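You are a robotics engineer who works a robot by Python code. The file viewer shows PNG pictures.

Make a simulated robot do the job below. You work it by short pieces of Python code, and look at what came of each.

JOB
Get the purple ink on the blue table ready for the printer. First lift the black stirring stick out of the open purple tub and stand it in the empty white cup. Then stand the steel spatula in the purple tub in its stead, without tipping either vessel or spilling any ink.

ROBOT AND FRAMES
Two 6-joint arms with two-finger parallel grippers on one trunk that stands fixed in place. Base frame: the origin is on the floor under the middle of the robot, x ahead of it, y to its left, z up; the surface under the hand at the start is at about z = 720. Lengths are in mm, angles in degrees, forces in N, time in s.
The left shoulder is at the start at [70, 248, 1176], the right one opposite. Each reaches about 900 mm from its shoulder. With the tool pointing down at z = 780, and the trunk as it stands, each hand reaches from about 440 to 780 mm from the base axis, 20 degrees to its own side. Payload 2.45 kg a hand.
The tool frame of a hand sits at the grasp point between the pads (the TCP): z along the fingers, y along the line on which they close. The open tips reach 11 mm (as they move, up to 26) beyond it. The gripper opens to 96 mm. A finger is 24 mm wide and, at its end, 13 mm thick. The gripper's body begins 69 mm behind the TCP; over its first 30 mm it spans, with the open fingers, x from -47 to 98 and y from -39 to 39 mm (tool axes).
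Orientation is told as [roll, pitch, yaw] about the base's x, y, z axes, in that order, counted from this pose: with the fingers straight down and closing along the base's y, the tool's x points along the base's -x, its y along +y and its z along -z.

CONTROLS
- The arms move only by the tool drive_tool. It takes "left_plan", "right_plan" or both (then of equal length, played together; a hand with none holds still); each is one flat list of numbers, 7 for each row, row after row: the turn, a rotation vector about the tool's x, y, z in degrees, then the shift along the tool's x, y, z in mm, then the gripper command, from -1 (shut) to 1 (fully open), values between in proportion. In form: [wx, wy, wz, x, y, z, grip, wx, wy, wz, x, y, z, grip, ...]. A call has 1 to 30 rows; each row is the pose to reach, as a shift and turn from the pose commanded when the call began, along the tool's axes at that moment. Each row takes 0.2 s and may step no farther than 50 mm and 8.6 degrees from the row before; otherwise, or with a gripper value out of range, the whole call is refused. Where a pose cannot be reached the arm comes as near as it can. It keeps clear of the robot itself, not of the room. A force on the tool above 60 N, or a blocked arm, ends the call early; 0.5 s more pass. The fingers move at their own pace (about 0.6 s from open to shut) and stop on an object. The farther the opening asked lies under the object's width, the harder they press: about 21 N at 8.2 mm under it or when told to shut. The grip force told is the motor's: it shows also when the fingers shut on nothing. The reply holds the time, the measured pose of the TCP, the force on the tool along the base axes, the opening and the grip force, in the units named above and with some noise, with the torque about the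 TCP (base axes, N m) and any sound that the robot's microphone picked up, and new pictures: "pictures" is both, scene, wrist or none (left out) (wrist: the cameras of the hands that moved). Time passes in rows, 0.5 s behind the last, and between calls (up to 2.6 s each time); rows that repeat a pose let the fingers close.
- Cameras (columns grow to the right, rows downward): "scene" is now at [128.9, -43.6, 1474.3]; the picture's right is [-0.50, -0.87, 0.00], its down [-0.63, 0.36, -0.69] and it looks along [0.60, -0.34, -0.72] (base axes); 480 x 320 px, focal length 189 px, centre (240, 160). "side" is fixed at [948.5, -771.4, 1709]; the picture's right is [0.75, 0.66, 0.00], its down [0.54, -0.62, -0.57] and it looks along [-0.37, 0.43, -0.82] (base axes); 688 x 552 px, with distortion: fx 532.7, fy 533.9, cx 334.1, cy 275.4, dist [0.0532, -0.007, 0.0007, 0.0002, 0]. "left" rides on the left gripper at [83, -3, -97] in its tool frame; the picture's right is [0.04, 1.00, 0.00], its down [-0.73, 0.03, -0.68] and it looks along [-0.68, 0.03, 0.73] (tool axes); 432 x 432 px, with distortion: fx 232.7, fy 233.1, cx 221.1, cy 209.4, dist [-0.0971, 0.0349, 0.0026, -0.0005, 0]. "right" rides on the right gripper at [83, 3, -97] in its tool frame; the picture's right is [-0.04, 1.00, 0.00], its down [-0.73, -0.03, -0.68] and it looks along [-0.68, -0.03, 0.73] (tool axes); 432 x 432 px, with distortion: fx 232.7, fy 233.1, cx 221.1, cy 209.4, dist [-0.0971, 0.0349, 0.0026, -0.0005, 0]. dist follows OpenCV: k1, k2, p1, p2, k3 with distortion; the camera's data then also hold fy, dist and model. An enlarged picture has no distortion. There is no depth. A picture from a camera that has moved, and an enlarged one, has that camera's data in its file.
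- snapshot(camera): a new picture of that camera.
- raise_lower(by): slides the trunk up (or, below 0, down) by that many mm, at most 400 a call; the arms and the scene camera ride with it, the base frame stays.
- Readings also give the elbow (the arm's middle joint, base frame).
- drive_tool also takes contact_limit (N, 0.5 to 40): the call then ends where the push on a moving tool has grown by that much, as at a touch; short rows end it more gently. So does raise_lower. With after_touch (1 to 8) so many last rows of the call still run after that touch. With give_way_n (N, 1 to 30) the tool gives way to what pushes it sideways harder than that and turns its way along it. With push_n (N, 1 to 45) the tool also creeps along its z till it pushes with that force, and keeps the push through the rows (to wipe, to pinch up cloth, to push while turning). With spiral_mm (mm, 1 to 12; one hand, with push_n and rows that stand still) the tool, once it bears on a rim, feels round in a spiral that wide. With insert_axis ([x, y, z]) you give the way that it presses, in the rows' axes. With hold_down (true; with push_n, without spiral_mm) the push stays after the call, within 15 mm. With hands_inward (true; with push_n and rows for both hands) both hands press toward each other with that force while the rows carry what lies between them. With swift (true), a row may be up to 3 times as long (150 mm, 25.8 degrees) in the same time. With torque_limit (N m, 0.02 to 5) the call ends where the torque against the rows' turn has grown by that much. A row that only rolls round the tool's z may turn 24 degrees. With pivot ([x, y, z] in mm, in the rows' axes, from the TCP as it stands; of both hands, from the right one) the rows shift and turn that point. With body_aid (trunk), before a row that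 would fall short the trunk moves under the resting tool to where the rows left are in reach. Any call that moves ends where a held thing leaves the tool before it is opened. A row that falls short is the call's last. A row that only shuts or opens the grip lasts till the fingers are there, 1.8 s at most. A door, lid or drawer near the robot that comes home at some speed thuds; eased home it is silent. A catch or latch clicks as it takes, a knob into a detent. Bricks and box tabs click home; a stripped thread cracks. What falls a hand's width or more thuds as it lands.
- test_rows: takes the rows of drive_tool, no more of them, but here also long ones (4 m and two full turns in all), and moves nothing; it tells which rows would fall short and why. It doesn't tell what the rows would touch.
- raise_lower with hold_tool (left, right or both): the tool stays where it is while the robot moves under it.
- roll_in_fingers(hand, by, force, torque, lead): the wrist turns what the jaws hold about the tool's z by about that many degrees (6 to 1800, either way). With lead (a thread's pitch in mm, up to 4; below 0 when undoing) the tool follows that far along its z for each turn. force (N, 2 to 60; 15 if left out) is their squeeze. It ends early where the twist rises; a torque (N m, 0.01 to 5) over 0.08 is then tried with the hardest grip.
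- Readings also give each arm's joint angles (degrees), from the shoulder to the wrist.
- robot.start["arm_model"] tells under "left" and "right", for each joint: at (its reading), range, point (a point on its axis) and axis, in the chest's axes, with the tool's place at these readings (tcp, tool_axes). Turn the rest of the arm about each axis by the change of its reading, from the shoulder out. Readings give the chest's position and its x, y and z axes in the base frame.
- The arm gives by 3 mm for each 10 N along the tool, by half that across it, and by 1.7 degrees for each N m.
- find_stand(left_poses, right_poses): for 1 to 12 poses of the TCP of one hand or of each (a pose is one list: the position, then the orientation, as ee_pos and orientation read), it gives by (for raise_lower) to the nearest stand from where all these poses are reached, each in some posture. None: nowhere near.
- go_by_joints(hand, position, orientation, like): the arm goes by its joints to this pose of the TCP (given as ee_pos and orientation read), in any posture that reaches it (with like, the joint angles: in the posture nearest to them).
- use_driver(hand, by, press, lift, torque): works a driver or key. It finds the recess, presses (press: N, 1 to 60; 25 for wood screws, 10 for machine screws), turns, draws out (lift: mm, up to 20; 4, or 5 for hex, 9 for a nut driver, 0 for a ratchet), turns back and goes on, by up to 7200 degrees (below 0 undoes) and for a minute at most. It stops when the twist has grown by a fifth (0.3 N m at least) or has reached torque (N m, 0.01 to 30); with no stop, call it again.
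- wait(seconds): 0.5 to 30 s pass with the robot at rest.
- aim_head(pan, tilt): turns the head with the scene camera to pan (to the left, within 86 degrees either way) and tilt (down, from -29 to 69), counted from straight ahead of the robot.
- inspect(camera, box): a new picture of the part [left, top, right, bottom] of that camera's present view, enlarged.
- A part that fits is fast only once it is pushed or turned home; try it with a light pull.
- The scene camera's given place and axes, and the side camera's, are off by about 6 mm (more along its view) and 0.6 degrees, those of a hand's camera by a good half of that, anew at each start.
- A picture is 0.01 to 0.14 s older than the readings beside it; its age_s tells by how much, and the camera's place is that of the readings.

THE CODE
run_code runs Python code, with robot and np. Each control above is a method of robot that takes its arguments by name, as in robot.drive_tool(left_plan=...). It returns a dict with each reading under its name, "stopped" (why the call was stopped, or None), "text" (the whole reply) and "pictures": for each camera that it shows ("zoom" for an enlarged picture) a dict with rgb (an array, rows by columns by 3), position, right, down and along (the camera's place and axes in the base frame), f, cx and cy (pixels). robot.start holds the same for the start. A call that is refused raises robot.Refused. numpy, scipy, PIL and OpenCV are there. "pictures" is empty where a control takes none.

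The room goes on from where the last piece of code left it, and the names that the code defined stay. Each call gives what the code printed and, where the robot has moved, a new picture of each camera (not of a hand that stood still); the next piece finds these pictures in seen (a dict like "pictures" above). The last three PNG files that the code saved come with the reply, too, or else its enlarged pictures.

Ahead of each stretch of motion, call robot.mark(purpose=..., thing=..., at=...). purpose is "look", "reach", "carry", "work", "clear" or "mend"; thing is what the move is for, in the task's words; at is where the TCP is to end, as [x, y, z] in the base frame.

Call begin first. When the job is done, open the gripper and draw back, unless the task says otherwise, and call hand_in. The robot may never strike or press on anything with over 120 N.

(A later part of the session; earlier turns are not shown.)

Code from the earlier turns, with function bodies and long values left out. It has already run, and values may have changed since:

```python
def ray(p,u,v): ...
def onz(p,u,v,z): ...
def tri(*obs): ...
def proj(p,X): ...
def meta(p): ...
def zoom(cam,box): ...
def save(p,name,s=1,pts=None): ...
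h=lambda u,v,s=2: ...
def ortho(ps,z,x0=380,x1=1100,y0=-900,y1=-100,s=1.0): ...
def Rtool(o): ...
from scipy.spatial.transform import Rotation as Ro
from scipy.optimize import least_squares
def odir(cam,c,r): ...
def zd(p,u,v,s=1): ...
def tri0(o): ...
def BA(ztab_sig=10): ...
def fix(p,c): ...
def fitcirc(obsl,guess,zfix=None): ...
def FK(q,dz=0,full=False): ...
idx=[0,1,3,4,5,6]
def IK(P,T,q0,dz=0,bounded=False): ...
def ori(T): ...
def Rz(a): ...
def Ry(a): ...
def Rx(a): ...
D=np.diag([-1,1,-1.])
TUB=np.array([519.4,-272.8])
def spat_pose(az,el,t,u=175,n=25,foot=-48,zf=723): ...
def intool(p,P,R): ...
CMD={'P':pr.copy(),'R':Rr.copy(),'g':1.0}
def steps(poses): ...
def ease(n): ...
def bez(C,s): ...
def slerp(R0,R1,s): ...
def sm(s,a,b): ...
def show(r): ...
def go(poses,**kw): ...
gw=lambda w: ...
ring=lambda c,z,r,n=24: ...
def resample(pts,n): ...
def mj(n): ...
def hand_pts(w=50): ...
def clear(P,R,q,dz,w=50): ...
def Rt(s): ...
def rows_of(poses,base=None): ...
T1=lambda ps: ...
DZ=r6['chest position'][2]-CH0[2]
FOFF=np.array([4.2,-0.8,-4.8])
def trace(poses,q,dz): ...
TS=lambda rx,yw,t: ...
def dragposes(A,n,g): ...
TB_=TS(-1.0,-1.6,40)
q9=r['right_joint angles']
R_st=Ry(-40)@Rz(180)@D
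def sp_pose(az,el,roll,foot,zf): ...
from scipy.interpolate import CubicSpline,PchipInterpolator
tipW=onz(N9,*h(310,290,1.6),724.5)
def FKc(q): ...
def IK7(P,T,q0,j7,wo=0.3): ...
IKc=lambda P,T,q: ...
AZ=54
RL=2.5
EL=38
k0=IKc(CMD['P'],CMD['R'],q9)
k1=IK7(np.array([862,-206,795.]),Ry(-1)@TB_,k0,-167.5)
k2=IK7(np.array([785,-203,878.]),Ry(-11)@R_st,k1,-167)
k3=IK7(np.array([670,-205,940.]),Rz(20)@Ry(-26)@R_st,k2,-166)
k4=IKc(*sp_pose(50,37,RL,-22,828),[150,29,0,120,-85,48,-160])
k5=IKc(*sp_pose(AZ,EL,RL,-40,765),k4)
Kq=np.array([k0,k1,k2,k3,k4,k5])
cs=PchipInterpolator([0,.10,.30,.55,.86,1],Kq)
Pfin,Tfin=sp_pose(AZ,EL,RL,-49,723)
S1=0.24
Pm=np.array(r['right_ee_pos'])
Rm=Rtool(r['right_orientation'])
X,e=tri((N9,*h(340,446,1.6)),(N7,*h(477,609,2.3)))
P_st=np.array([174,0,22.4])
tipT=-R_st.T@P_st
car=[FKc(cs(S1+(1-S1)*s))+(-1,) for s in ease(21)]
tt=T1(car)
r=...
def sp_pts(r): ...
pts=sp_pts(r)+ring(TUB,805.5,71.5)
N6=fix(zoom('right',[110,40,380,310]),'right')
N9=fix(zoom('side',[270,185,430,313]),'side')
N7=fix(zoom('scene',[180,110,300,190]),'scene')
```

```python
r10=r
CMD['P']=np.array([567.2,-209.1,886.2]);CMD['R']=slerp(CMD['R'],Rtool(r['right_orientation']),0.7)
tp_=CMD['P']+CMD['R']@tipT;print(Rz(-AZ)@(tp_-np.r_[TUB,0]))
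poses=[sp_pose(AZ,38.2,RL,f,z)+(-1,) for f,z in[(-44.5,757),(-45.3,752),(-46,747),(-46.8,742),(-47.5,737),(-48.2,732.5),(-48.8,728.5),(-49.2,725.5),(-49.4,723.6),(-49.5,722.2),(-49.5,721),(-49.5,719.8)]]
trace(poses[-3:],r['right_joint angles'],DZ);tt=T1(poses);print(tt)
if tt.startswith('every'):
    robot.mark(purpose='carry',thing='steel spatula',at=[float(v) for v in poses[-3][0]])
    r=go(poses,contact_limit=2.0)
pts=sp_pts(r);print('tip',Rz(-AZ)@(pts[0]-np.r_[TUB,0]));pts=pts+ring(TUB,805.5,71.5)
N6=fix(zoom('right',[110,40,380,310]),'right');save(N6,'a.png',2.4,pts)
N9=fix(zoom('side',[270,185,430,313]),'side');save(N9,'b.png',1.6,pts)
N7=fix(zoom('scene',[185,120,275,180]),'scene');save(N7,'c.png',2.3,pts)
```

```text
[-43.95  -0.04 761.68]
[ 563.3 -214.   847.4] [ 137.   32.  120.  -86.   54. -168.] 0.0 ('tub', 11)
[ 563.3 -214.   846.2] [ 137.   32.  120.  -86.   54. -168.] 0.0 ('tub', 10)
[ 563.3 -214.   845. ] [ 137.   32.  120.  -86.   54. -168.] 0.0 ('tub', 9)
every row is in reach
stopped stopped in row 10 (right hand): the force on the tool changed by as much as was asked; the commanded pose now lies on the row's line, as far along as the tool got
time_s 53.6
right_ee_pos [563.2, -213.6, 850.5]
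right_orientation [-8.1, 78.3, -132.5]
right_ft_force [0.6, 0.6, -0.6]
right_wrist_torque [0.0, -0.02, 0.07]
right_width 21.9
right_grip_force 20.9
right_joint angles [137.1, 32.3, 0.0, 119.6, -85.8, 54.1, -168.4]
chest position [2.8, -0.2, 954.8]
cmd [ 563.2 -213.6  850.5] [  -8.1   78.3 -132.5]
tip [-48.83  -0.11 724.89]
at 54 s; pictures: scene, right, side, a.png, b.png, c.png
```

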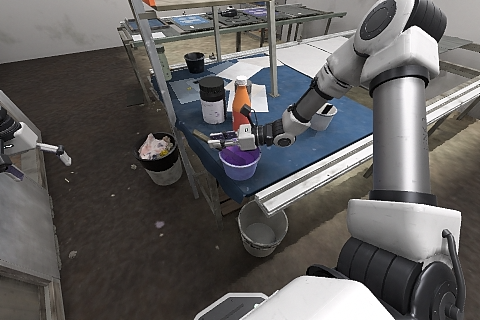

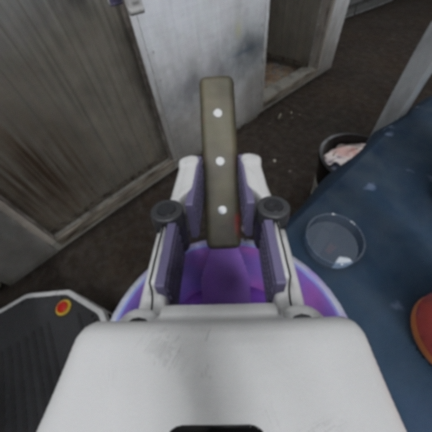

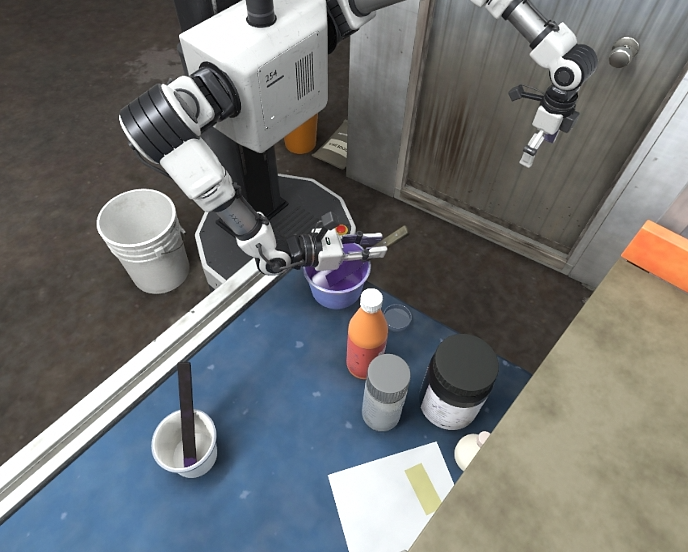

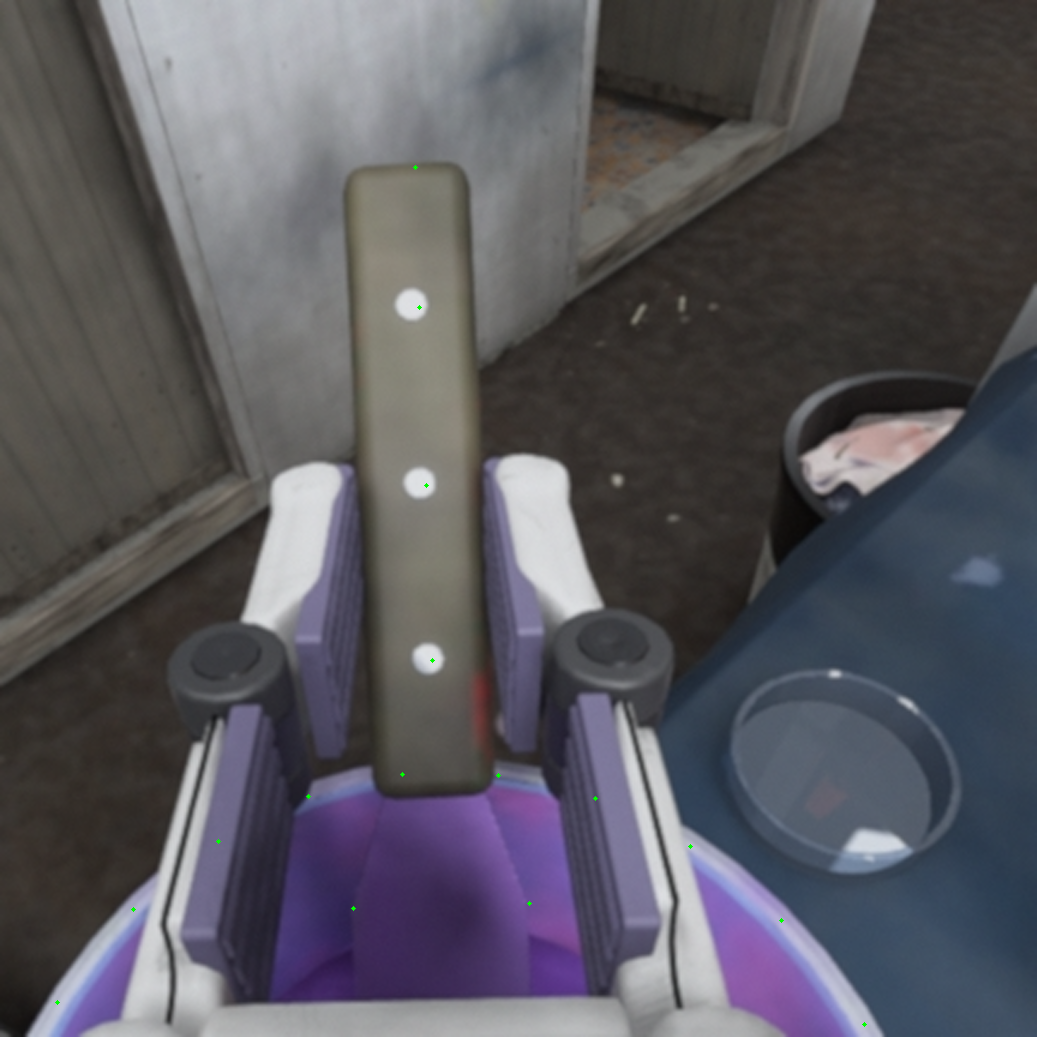

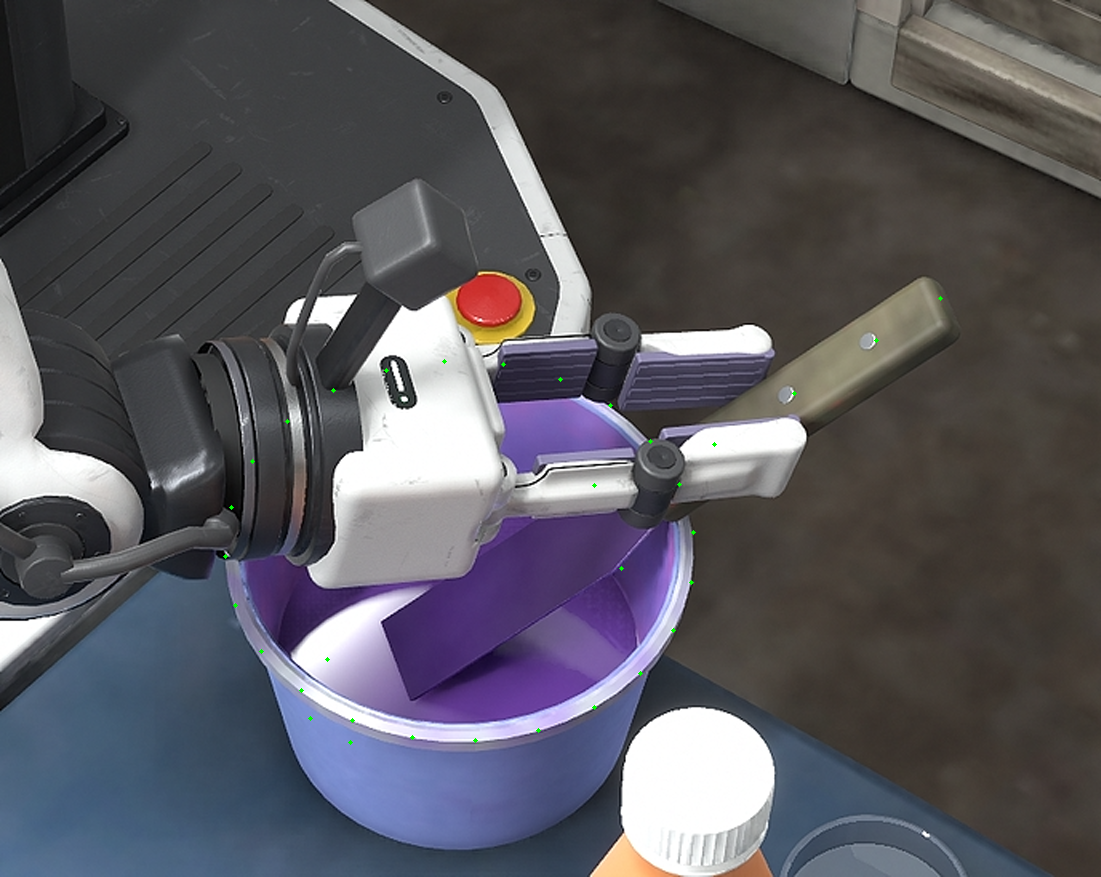

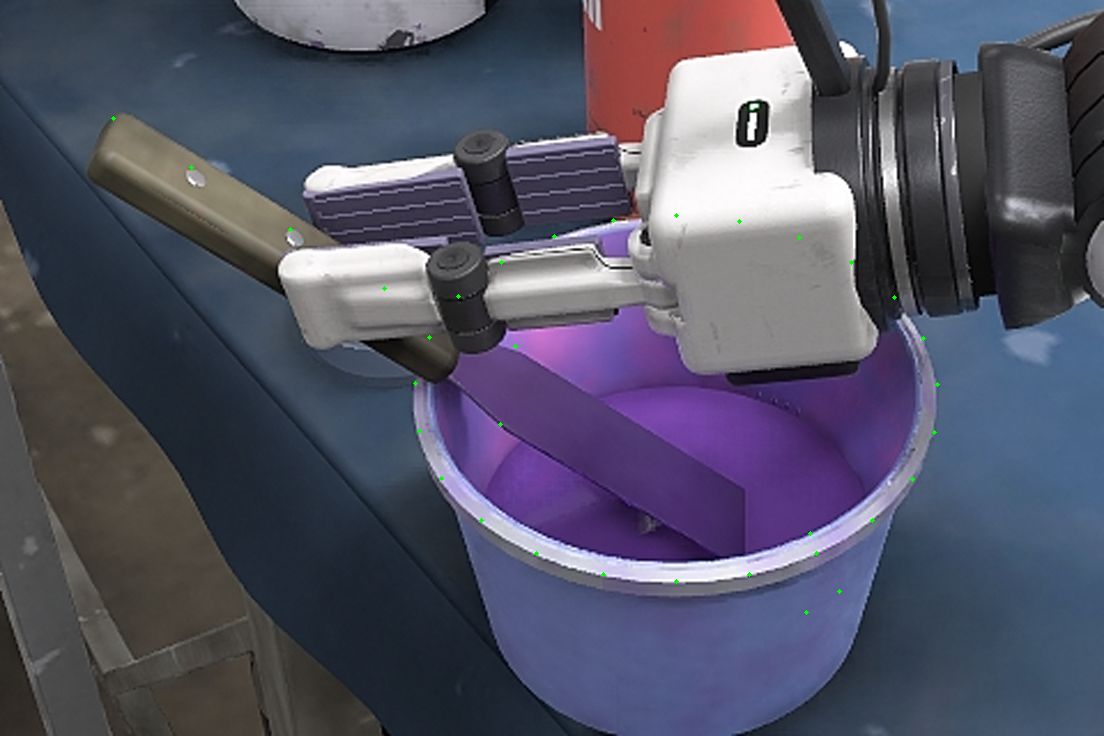

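```python
P0,R0=CMD['P'],CMD['R']
Pup=P0+Rz(AZ)@[-35,0,125]
robot.mark(purpose='clear',thing='steel spatula',at=[float(v) for v in Pup])
r=go([(P0,R0,gw(w)) for w in(20,25,32,42)])
pts=sp_pts(r)+ring(TUB,805.5,71.5)
N9=fix(zoom('side',[270,185,430,313]),'side');save(N9,'b.png',1.6,pts)
N7=fix(zoom('scene',[185,120,275,180]),'scene');save(N7,'c.png',2.3,pts)
```

```text
stopped None
time_s 54.9
right_ee_pos [562.9, -213.5, 850.4]
right_orientation [-9.5, 78.3, -133.8]
right_ft_force [0.5, 0.0, 0.7]
right_wrist_torque [-0.01, -0.03, 0.01]
right_width 42.4
right_grip_force 0.0
right_joint angles [137.1, 32.3, 0.0, 119.6, -85.8, 54.1, -168.1]
chest position [2.8, -0.2, 954.9]
left_mean force: [-0.14, 0.0, -0.07]
right_mean force: [0.05, -0.01, -0.1]
cmd [ 563.2 -213.6  850.5] [  -8.1   78.3 -132.5]
at 55 s; pictures: scene, right, side, b.png, c.png
```

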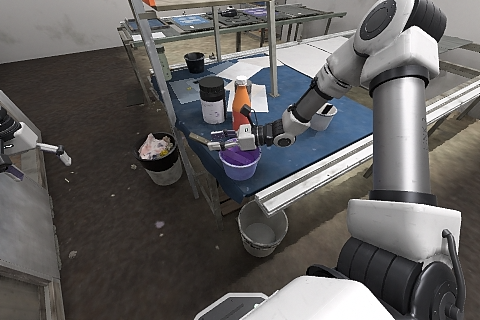

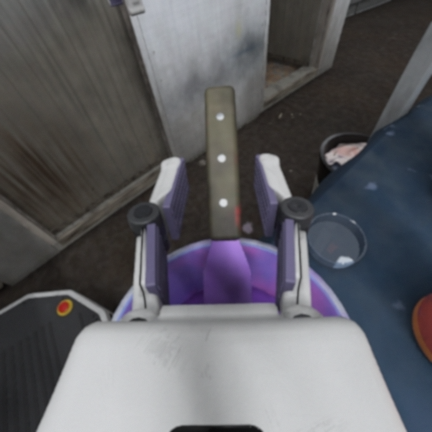

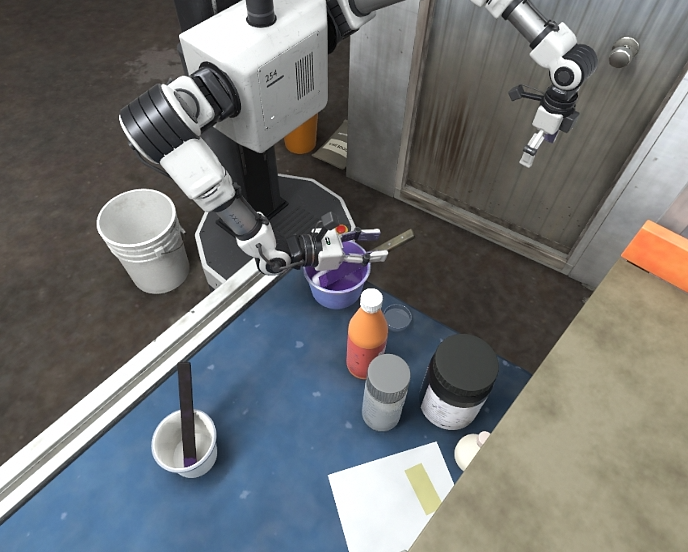

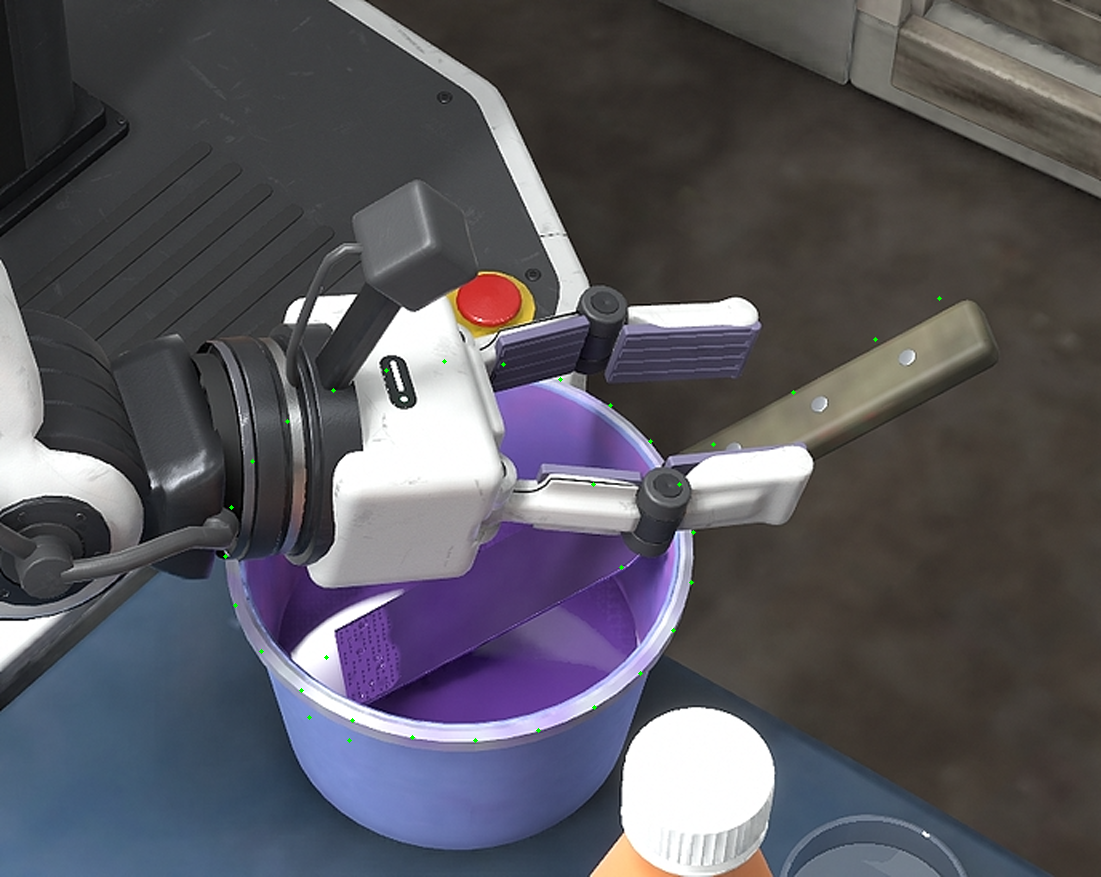

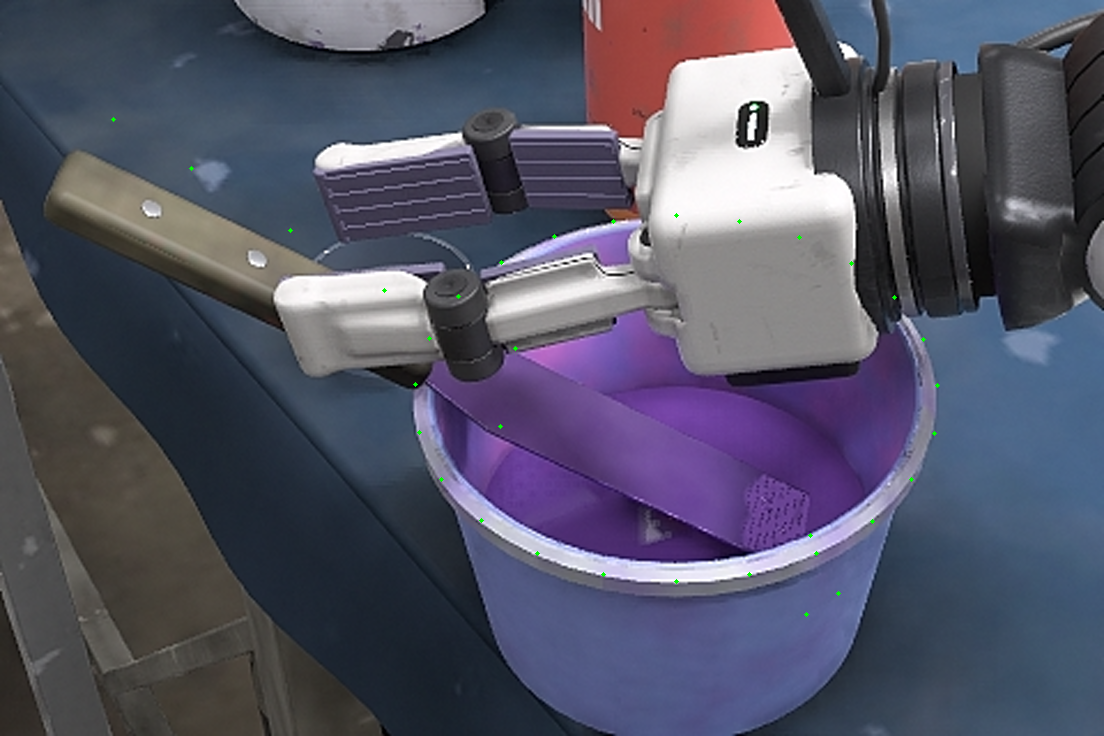

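```python
def totub(X):return Rz(-AZ)@(X-np.r_[TUB,0])
R2=tri((N9,*h(819.5,404,1.6)),(N7,*h(257,258,2.3)));R3=tri((N9,*h(907,357,1.6)),(N7,*h(151,208,2.3)))
IL=tri((N9,*h(345,700,1.6)),(N7,*h(809,494,2.3)))
print(totub(R2[0]),R2[1],totub(R3[0]),R3[1],totub(IL[0]),IL[1])
d=totub(R3[0])-totub(R2[0]);print(np.degrees(np.arctan2(d[2],d[0])))
O9=fix(zoom('side',[270,185,430,313]),'side');save(O9,'b.png',1.6,[R2[0],R3[0]])
O7=fix(zoom('scene',[185,120,275,180]),'scene');save(O7,'c.png',2.3,[R2[0],R3[0]])
O6=fix(zoom('right',[110,70,350,310]),'right');save(O6,'a.png',2.4,[R2[0],R3[0]])
```

```text
[111.68   1.53 842.05] [0.2, 0.2] [137.7    1.93 857.12] [0.3, 0.3] [-38.6  -13.22 752.02] [0.7, 0.7]
30.08300373694895
at 56 s; pictures: b.png, c.png, a.png
```

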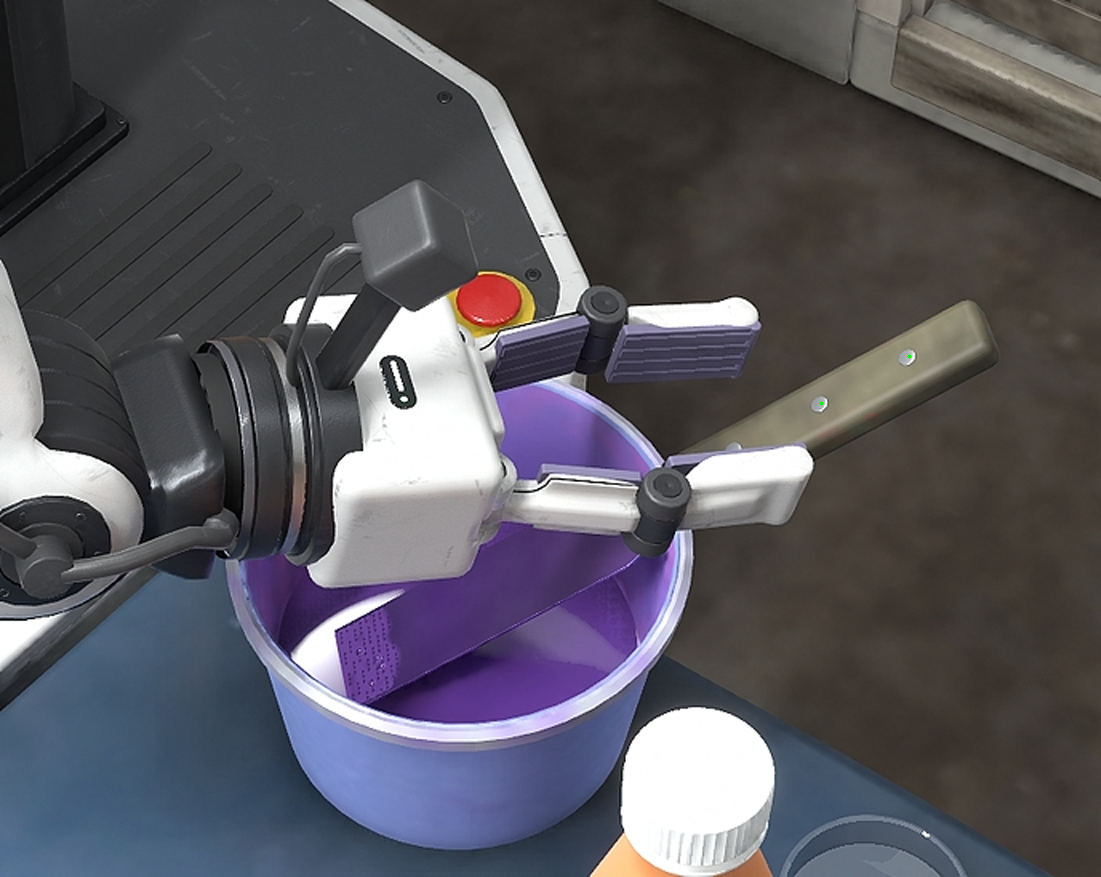

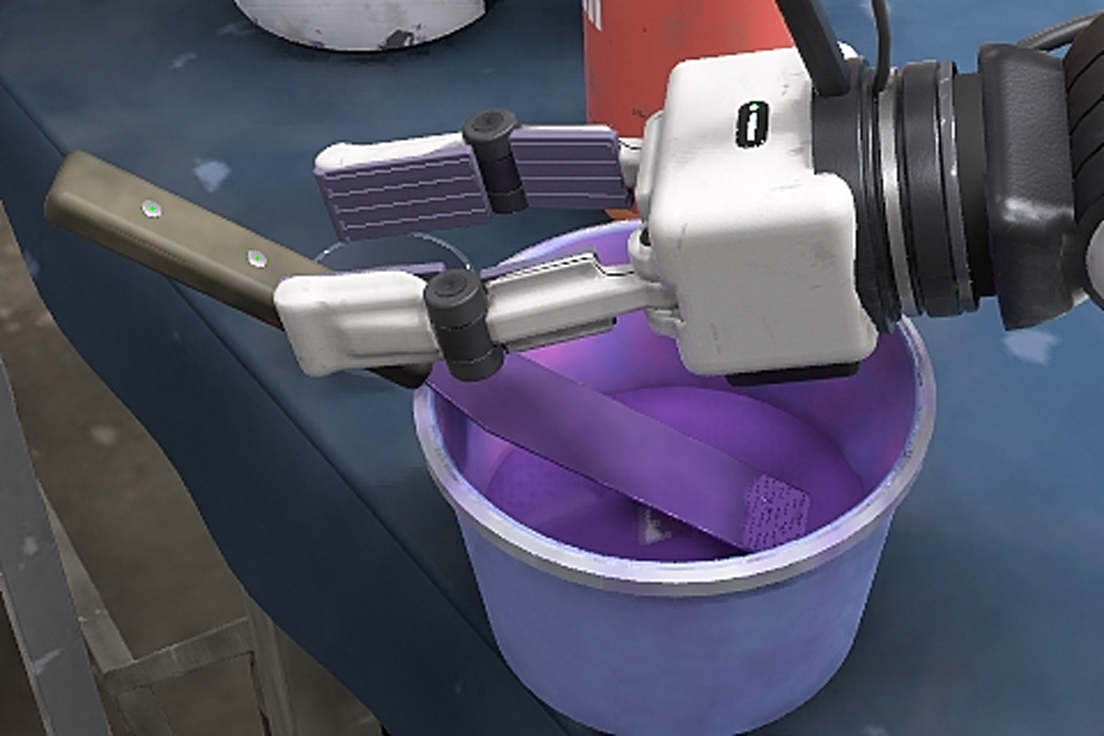

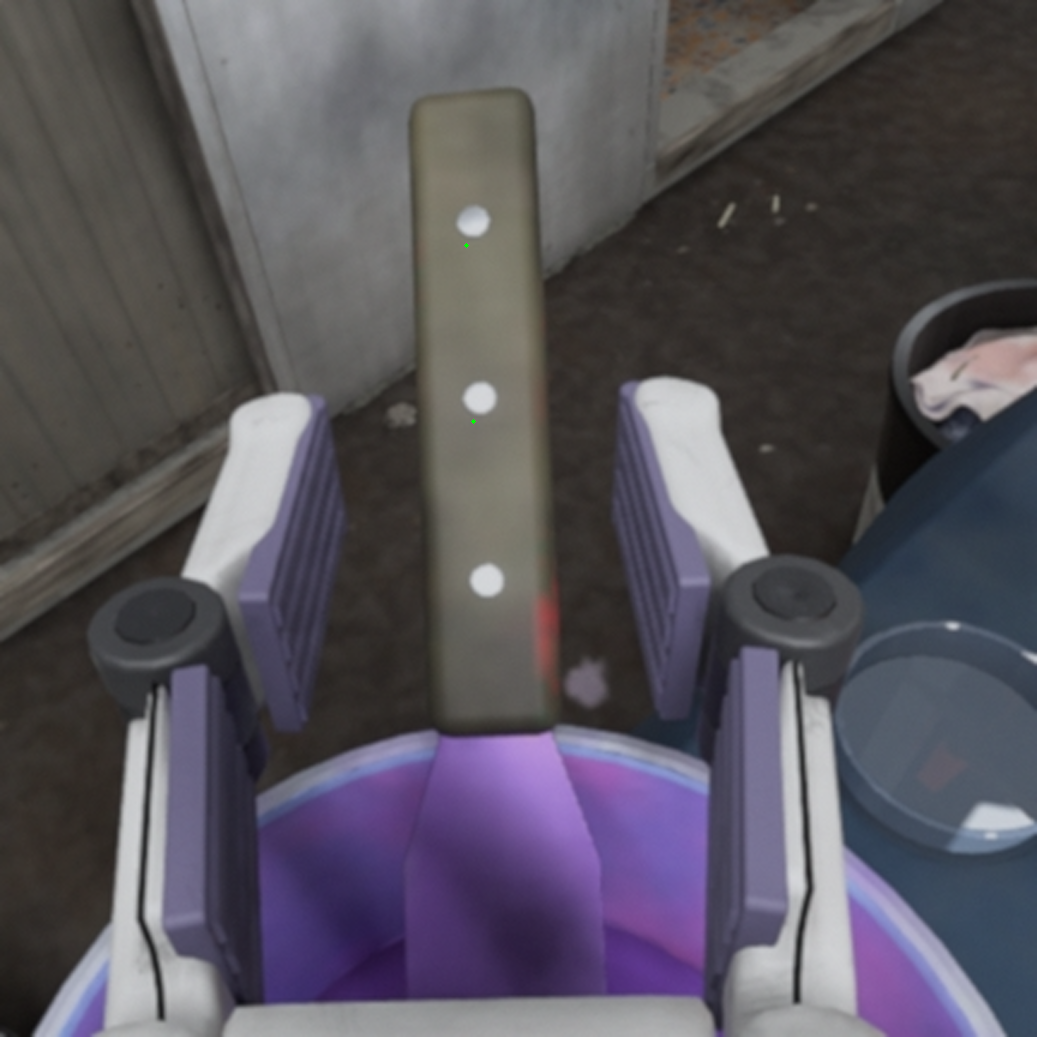

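```python
a2=tri((N9,*h(786,394,1.6)),(N7,*h(294,238,2.3)));a3=tri((N9,*h(868,341,1.6)),(N7,*h(196,178,2.3)));il=tri((N9,*h(413,701,1.6)),(N7,*h(745,490,2.3)))
print('before',totub(a2[0]),totub(a3[0]),totub(il[0]),il[1])
for nm,a,b,i in(('before',a2,a3,il),('now',R2,R3,IL)):
    m=(totub(a[0])+totub(b[0]))/2;I=totub(i[0]);d=m-I;e=np.arctan2(d[2],d[0])-np.arcsin(5.2/np.hypot(d[0],d[2]))
    u=np.array([np.cos(e),0,np.sin(e)]);n=np.array([-np.sin(e),0,np.cos(e)]);tp_=m-210*u-5.8*n
    print(nm,np.degrees(e),'tip',tp_,'corner',tp_+140*u-5.5*n)
Q7=fix(zoom('scene',[198,137,243,167]),'scene');save(Q7,'a.png',2.3)
Q6=fix(zoom('right',[178,200,278,300]),'right');save(Q6,'b.png',2.4)
Q9=fix(zoom('side',[295,235,385,307]),'side');save(Q9,'c.png',1.6)
```

```text
before [100.67   1.54 849.98] [124.24   1.82 868.28] [-18.51 -16.09 748.7 ] [0.4, 0.4]
before 38.39774821118024 tip [-48.52   1.68 724.15] corner [ 64.61   1.68 806.8 ]
now 29.292526213219297 tip [-55.62   1.73 741.78] corner [ 69.17   1.73 805.48]
at 56 s; pictures: a.png, b.png, c.png
```

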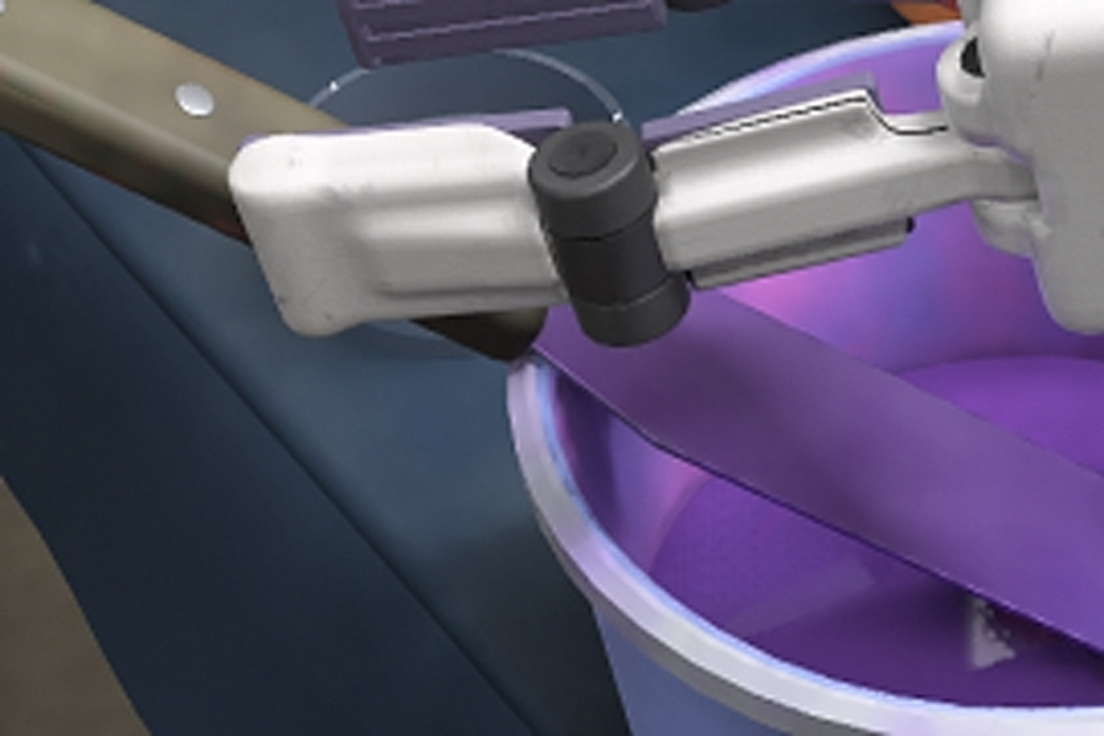

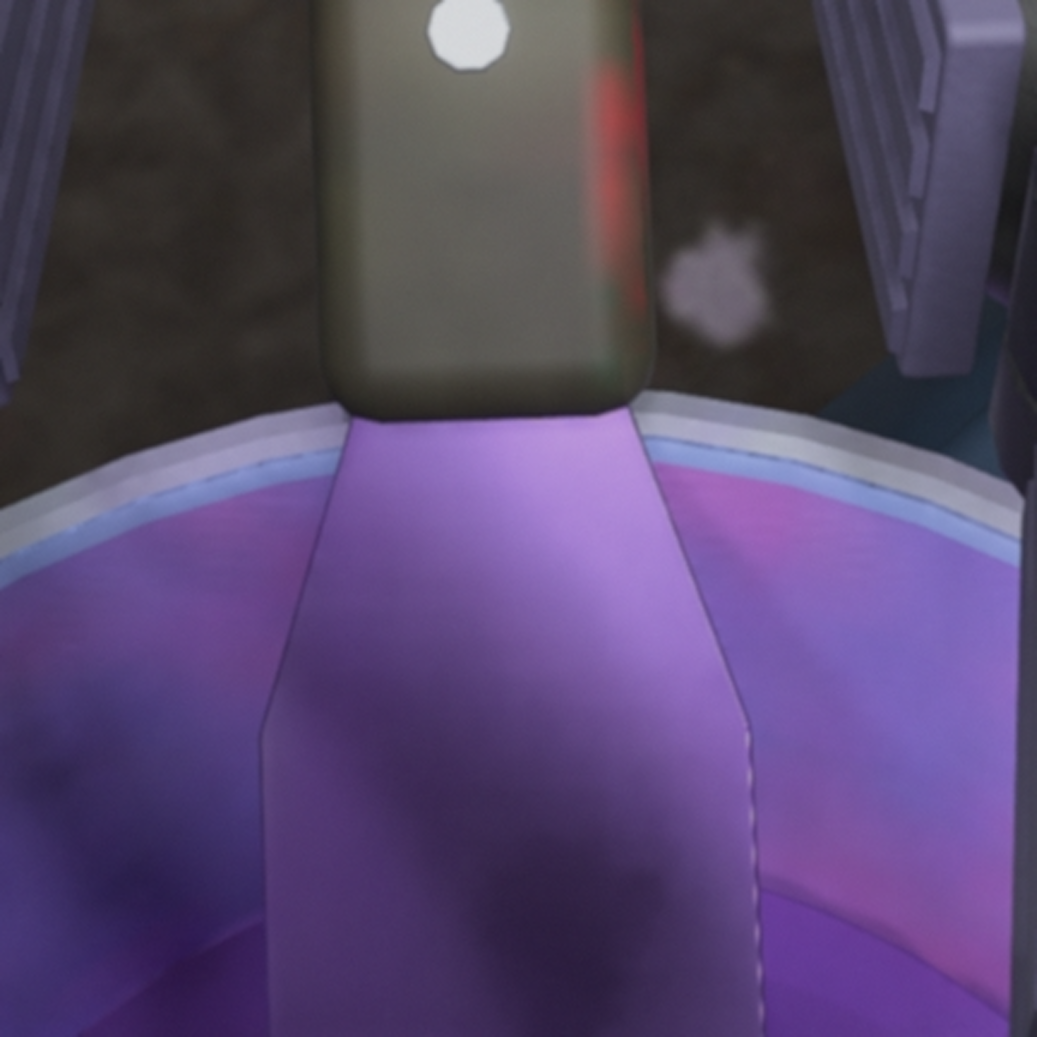

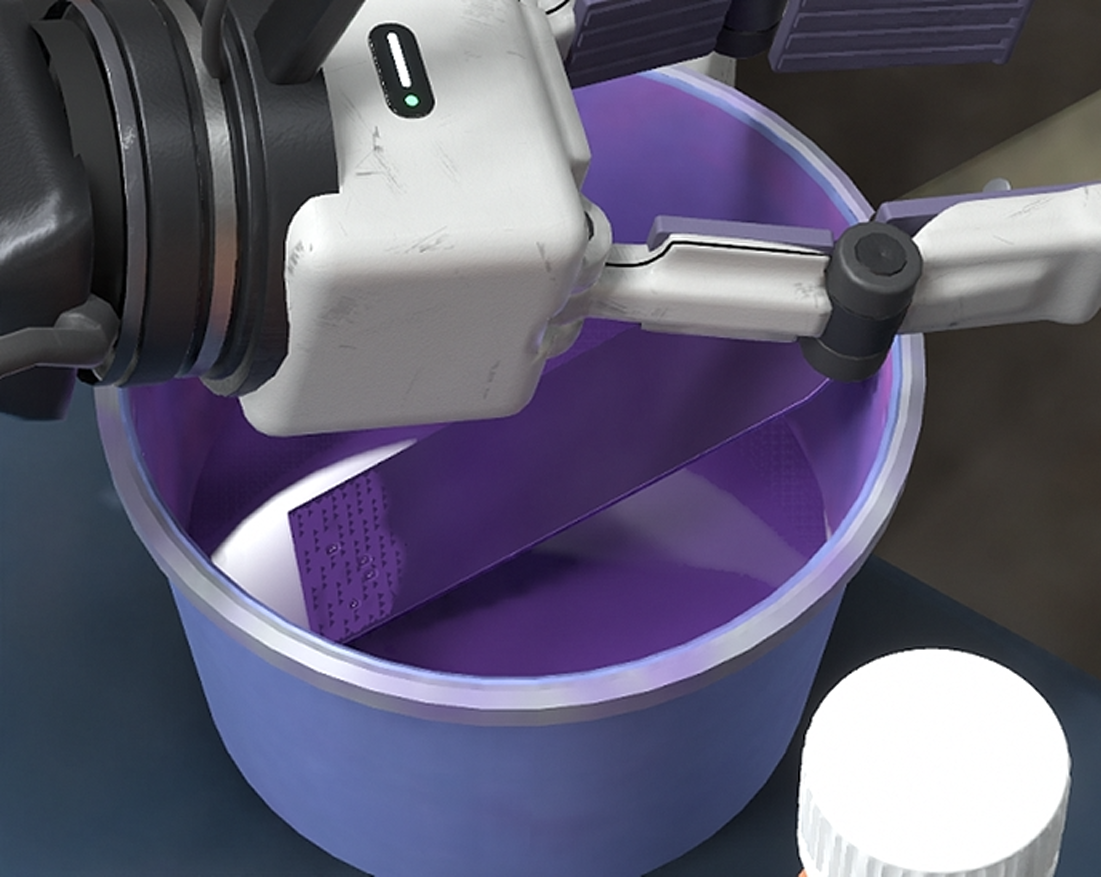

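```python
R_st=Ry(-35)@Rz(180)@D;P_st=np.array([177,0,22.5]);tipT=-R_st.T@P_st
Pq,Tq=sp_pose(AZ,29.5,0,-55.6,741.8)
P0,R0=CMD['P'],CMD['R']
poses=[(P0+(Pq-P0)*s,slerp(R0,Tq,s),gw(40)) for s in ease(5)]
trace(poses+[sp_pose(AZ,37.3,0,-53,722.5)+(-1,)],r['right_joint angles'],DZ)
tt=T1(poses+[sp_pose(AZ,37.3,0,-53,722.5)+(-1,)]);print(tt)
if tt.startswith('every'):
    robot.mark(purpose='mend',thing='steel spatula',at=[float(v) for v in Pq])
    r=go(poses+[(Pq,Tq,gw(w)) for w in(32,25,18)]+[(Pq,Tq,-1)]*2)
def looks():
    global N9,N7,N6
    N6=fix(zoom('right',[110,70,350,310]),'right');save(N6,'a.png',2.4)
    N9=fix(zoom('side',[270,185,430,313]),'side');save(N9,'b.png',1.6)
    N7=fix(zoom('scene',[185,120,275,180]),'scene');save(N7,'c.png',2.3)
looks()
```

```text
[ 563.9 -212.5  850.3] [ 138.   32.  120.  -85.   53. -168.] 0.0 ('tub', 16)
[ 565.8 -209.6  849.8] [ 140.   30.  120.  -85.   49. -167.] 0.0 ('tub', 21)
[ 568.1 -206.1  849.2] [ 141.   28.  120.  -85.   45. -165.] 0.0 ('tub', 27)
[ 570.  -203.2  848.7] [ 142.   26.  120.  -85.   42. -163.] 0.0 ('tub', 33)
[ 570.8 -202.1  848.5] [ 143.   25.  120.  -85.   41. -162.] 0.0 ('tub', 35)
[ 563.  -212.8  847.7] [ 140.   31.  121.  -84.   47. -169.] 0.0 ('tub', 21)
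every row is in reach
stopped None
time_s 58.8
right_ee_pos [572.7, -202.2, 848.6]
right_orientation [-0.5, 64.4, -126.3]
right_ft_force [-0.4, 0.3, 0.1]
right_wrist_torque [0.0, 0.03, -0.03]
right_width 21.9
right_grip_force 20.8
right_joint angles [142.3, 24.9, 0.0, 119.6, -85.2, 41.2, -161.1]
chest position [2.8, -0.1, 954.9]
left_mean force: [-0.09, -0.05, 0.03]
right_mean force: [0.03, 0.09, 0.36]
cmd [ 570.76 -202.11  848.54] [   0.    64.5 -126. ]
at 60 s; pictures: scene, right, side, a.png, b.png, c.png
```

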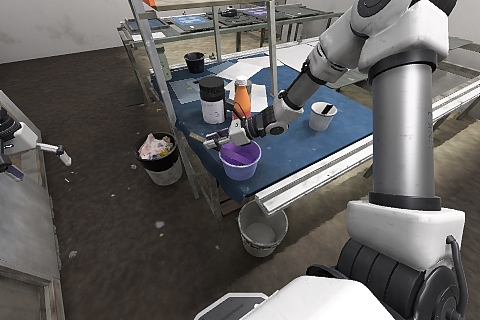

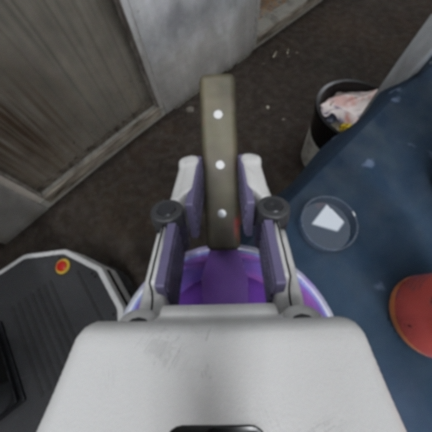

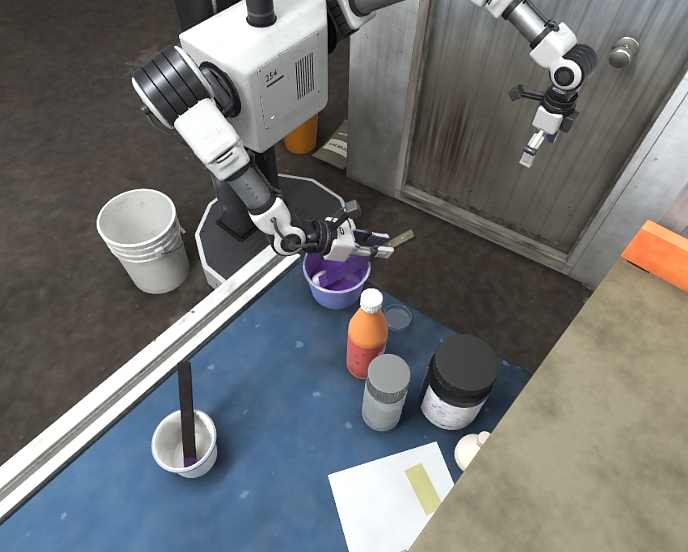

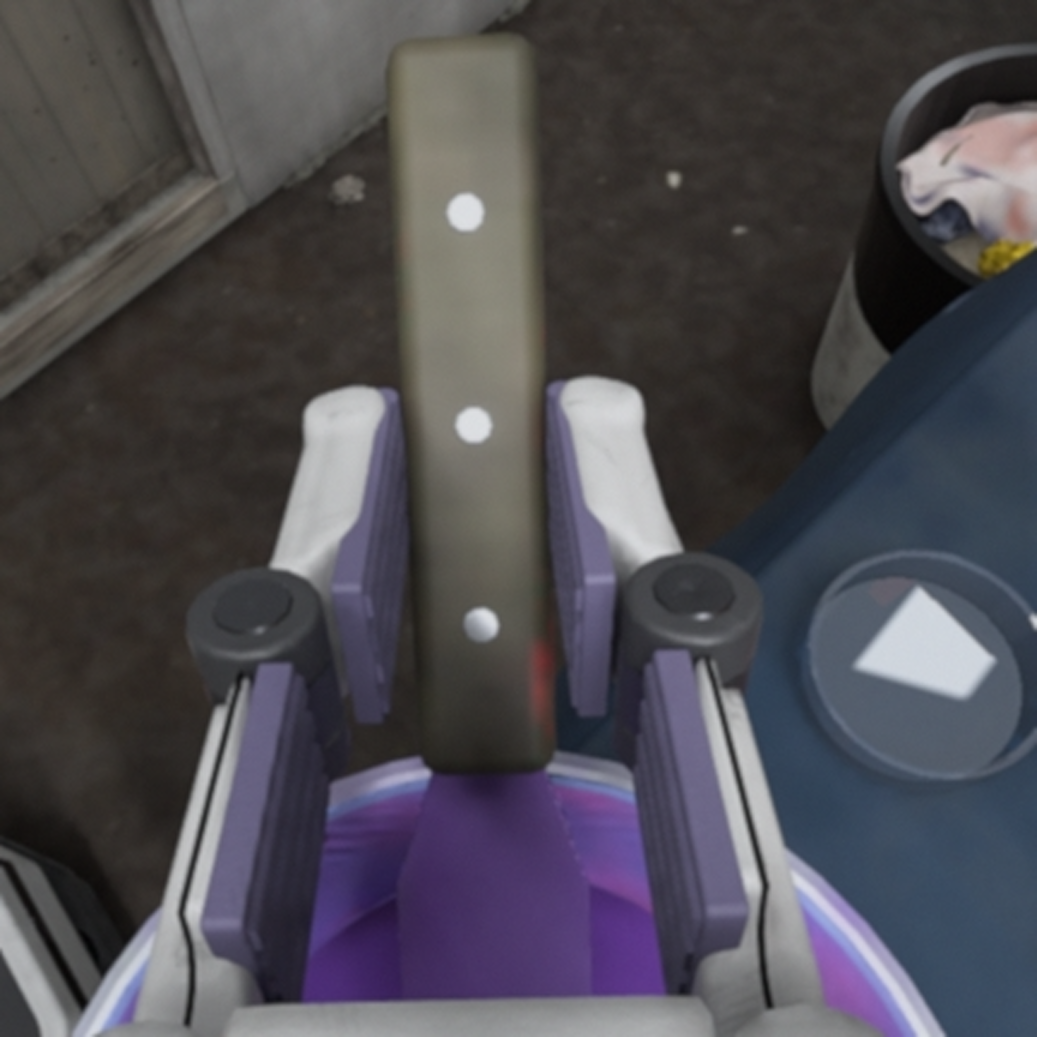

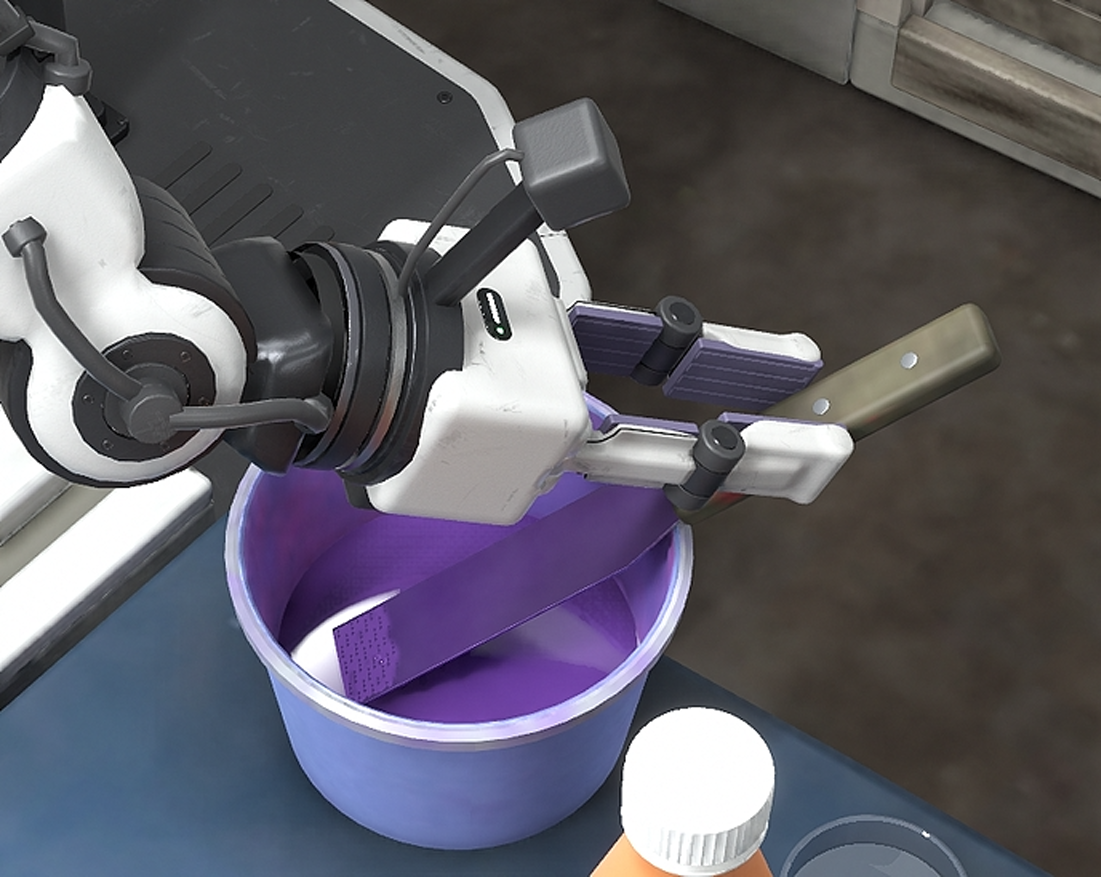

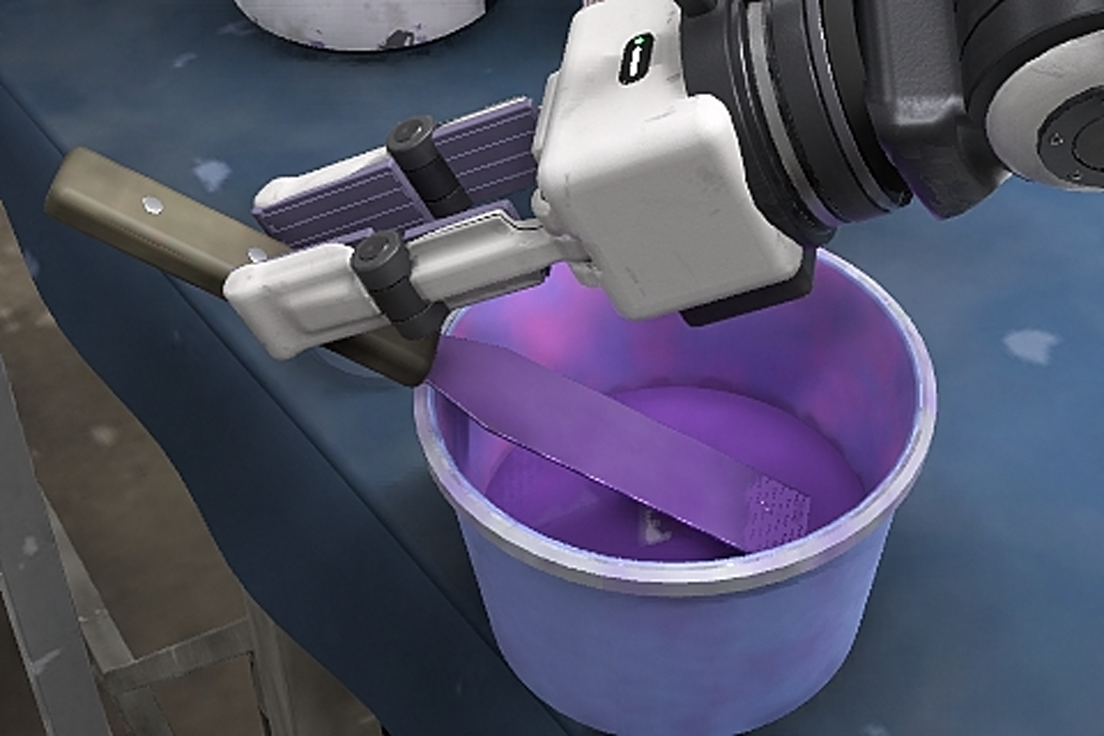

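```python
seq=[(-54.8,741.8,30.3),(-53.8,739,31.9),(-53,734.5,33.9),(-52.4,730,35.8),(-52,726.5,37.2),(-52,724.8,37.7)]
for f,z,e in seq:
    c,s_=np.cos(np.radians(e)),np.sin(np.radians(e));print(round(f+140*c+5.5*s_,1),round(z+140*s_-5.5*c,1))
poses=[sp_pose(AZ,e,0,f,z)+(-1,) for f,z,e in seq]
robot.mark(purpose='mend',thing='steel spatula',at=[float(v) for v in poses[-1][0]])
r=go(poses,contact_limit=3.0)
looks()
```

```text
68.9 807.7
68.0 808.3
66.3 808.0
64.4 807.4
62.8 806.8
62.1 806.1
stopped stopped in row 5 (right hand): the force on the tool changed by as much as was asked; the commanded pose now lies on the row's line, as far along as the tool got
time_s 61.3
right_ee_pos [567.8, -209.8, 851.1]
right_orientation [-0.6, 69.9, -126.5]
right_ft_force [0.7, -0.2, -1.3]
right_wrist_torque [0.0, 0.03, 0.0]
right_width 21.9
right_grip_force 20.6
right_joint angles [141.2, 28.5, 0.0, 120.5, -84.0, 45.2, -165.8]
chest position [2.8, -0.3, 954.8]
cmd [ 567.8 -209.8  851.1] [  -0.6   69.9 -126.5]
at 61 s; pictures: scene, right, side, a.png, b.png, c.png
```

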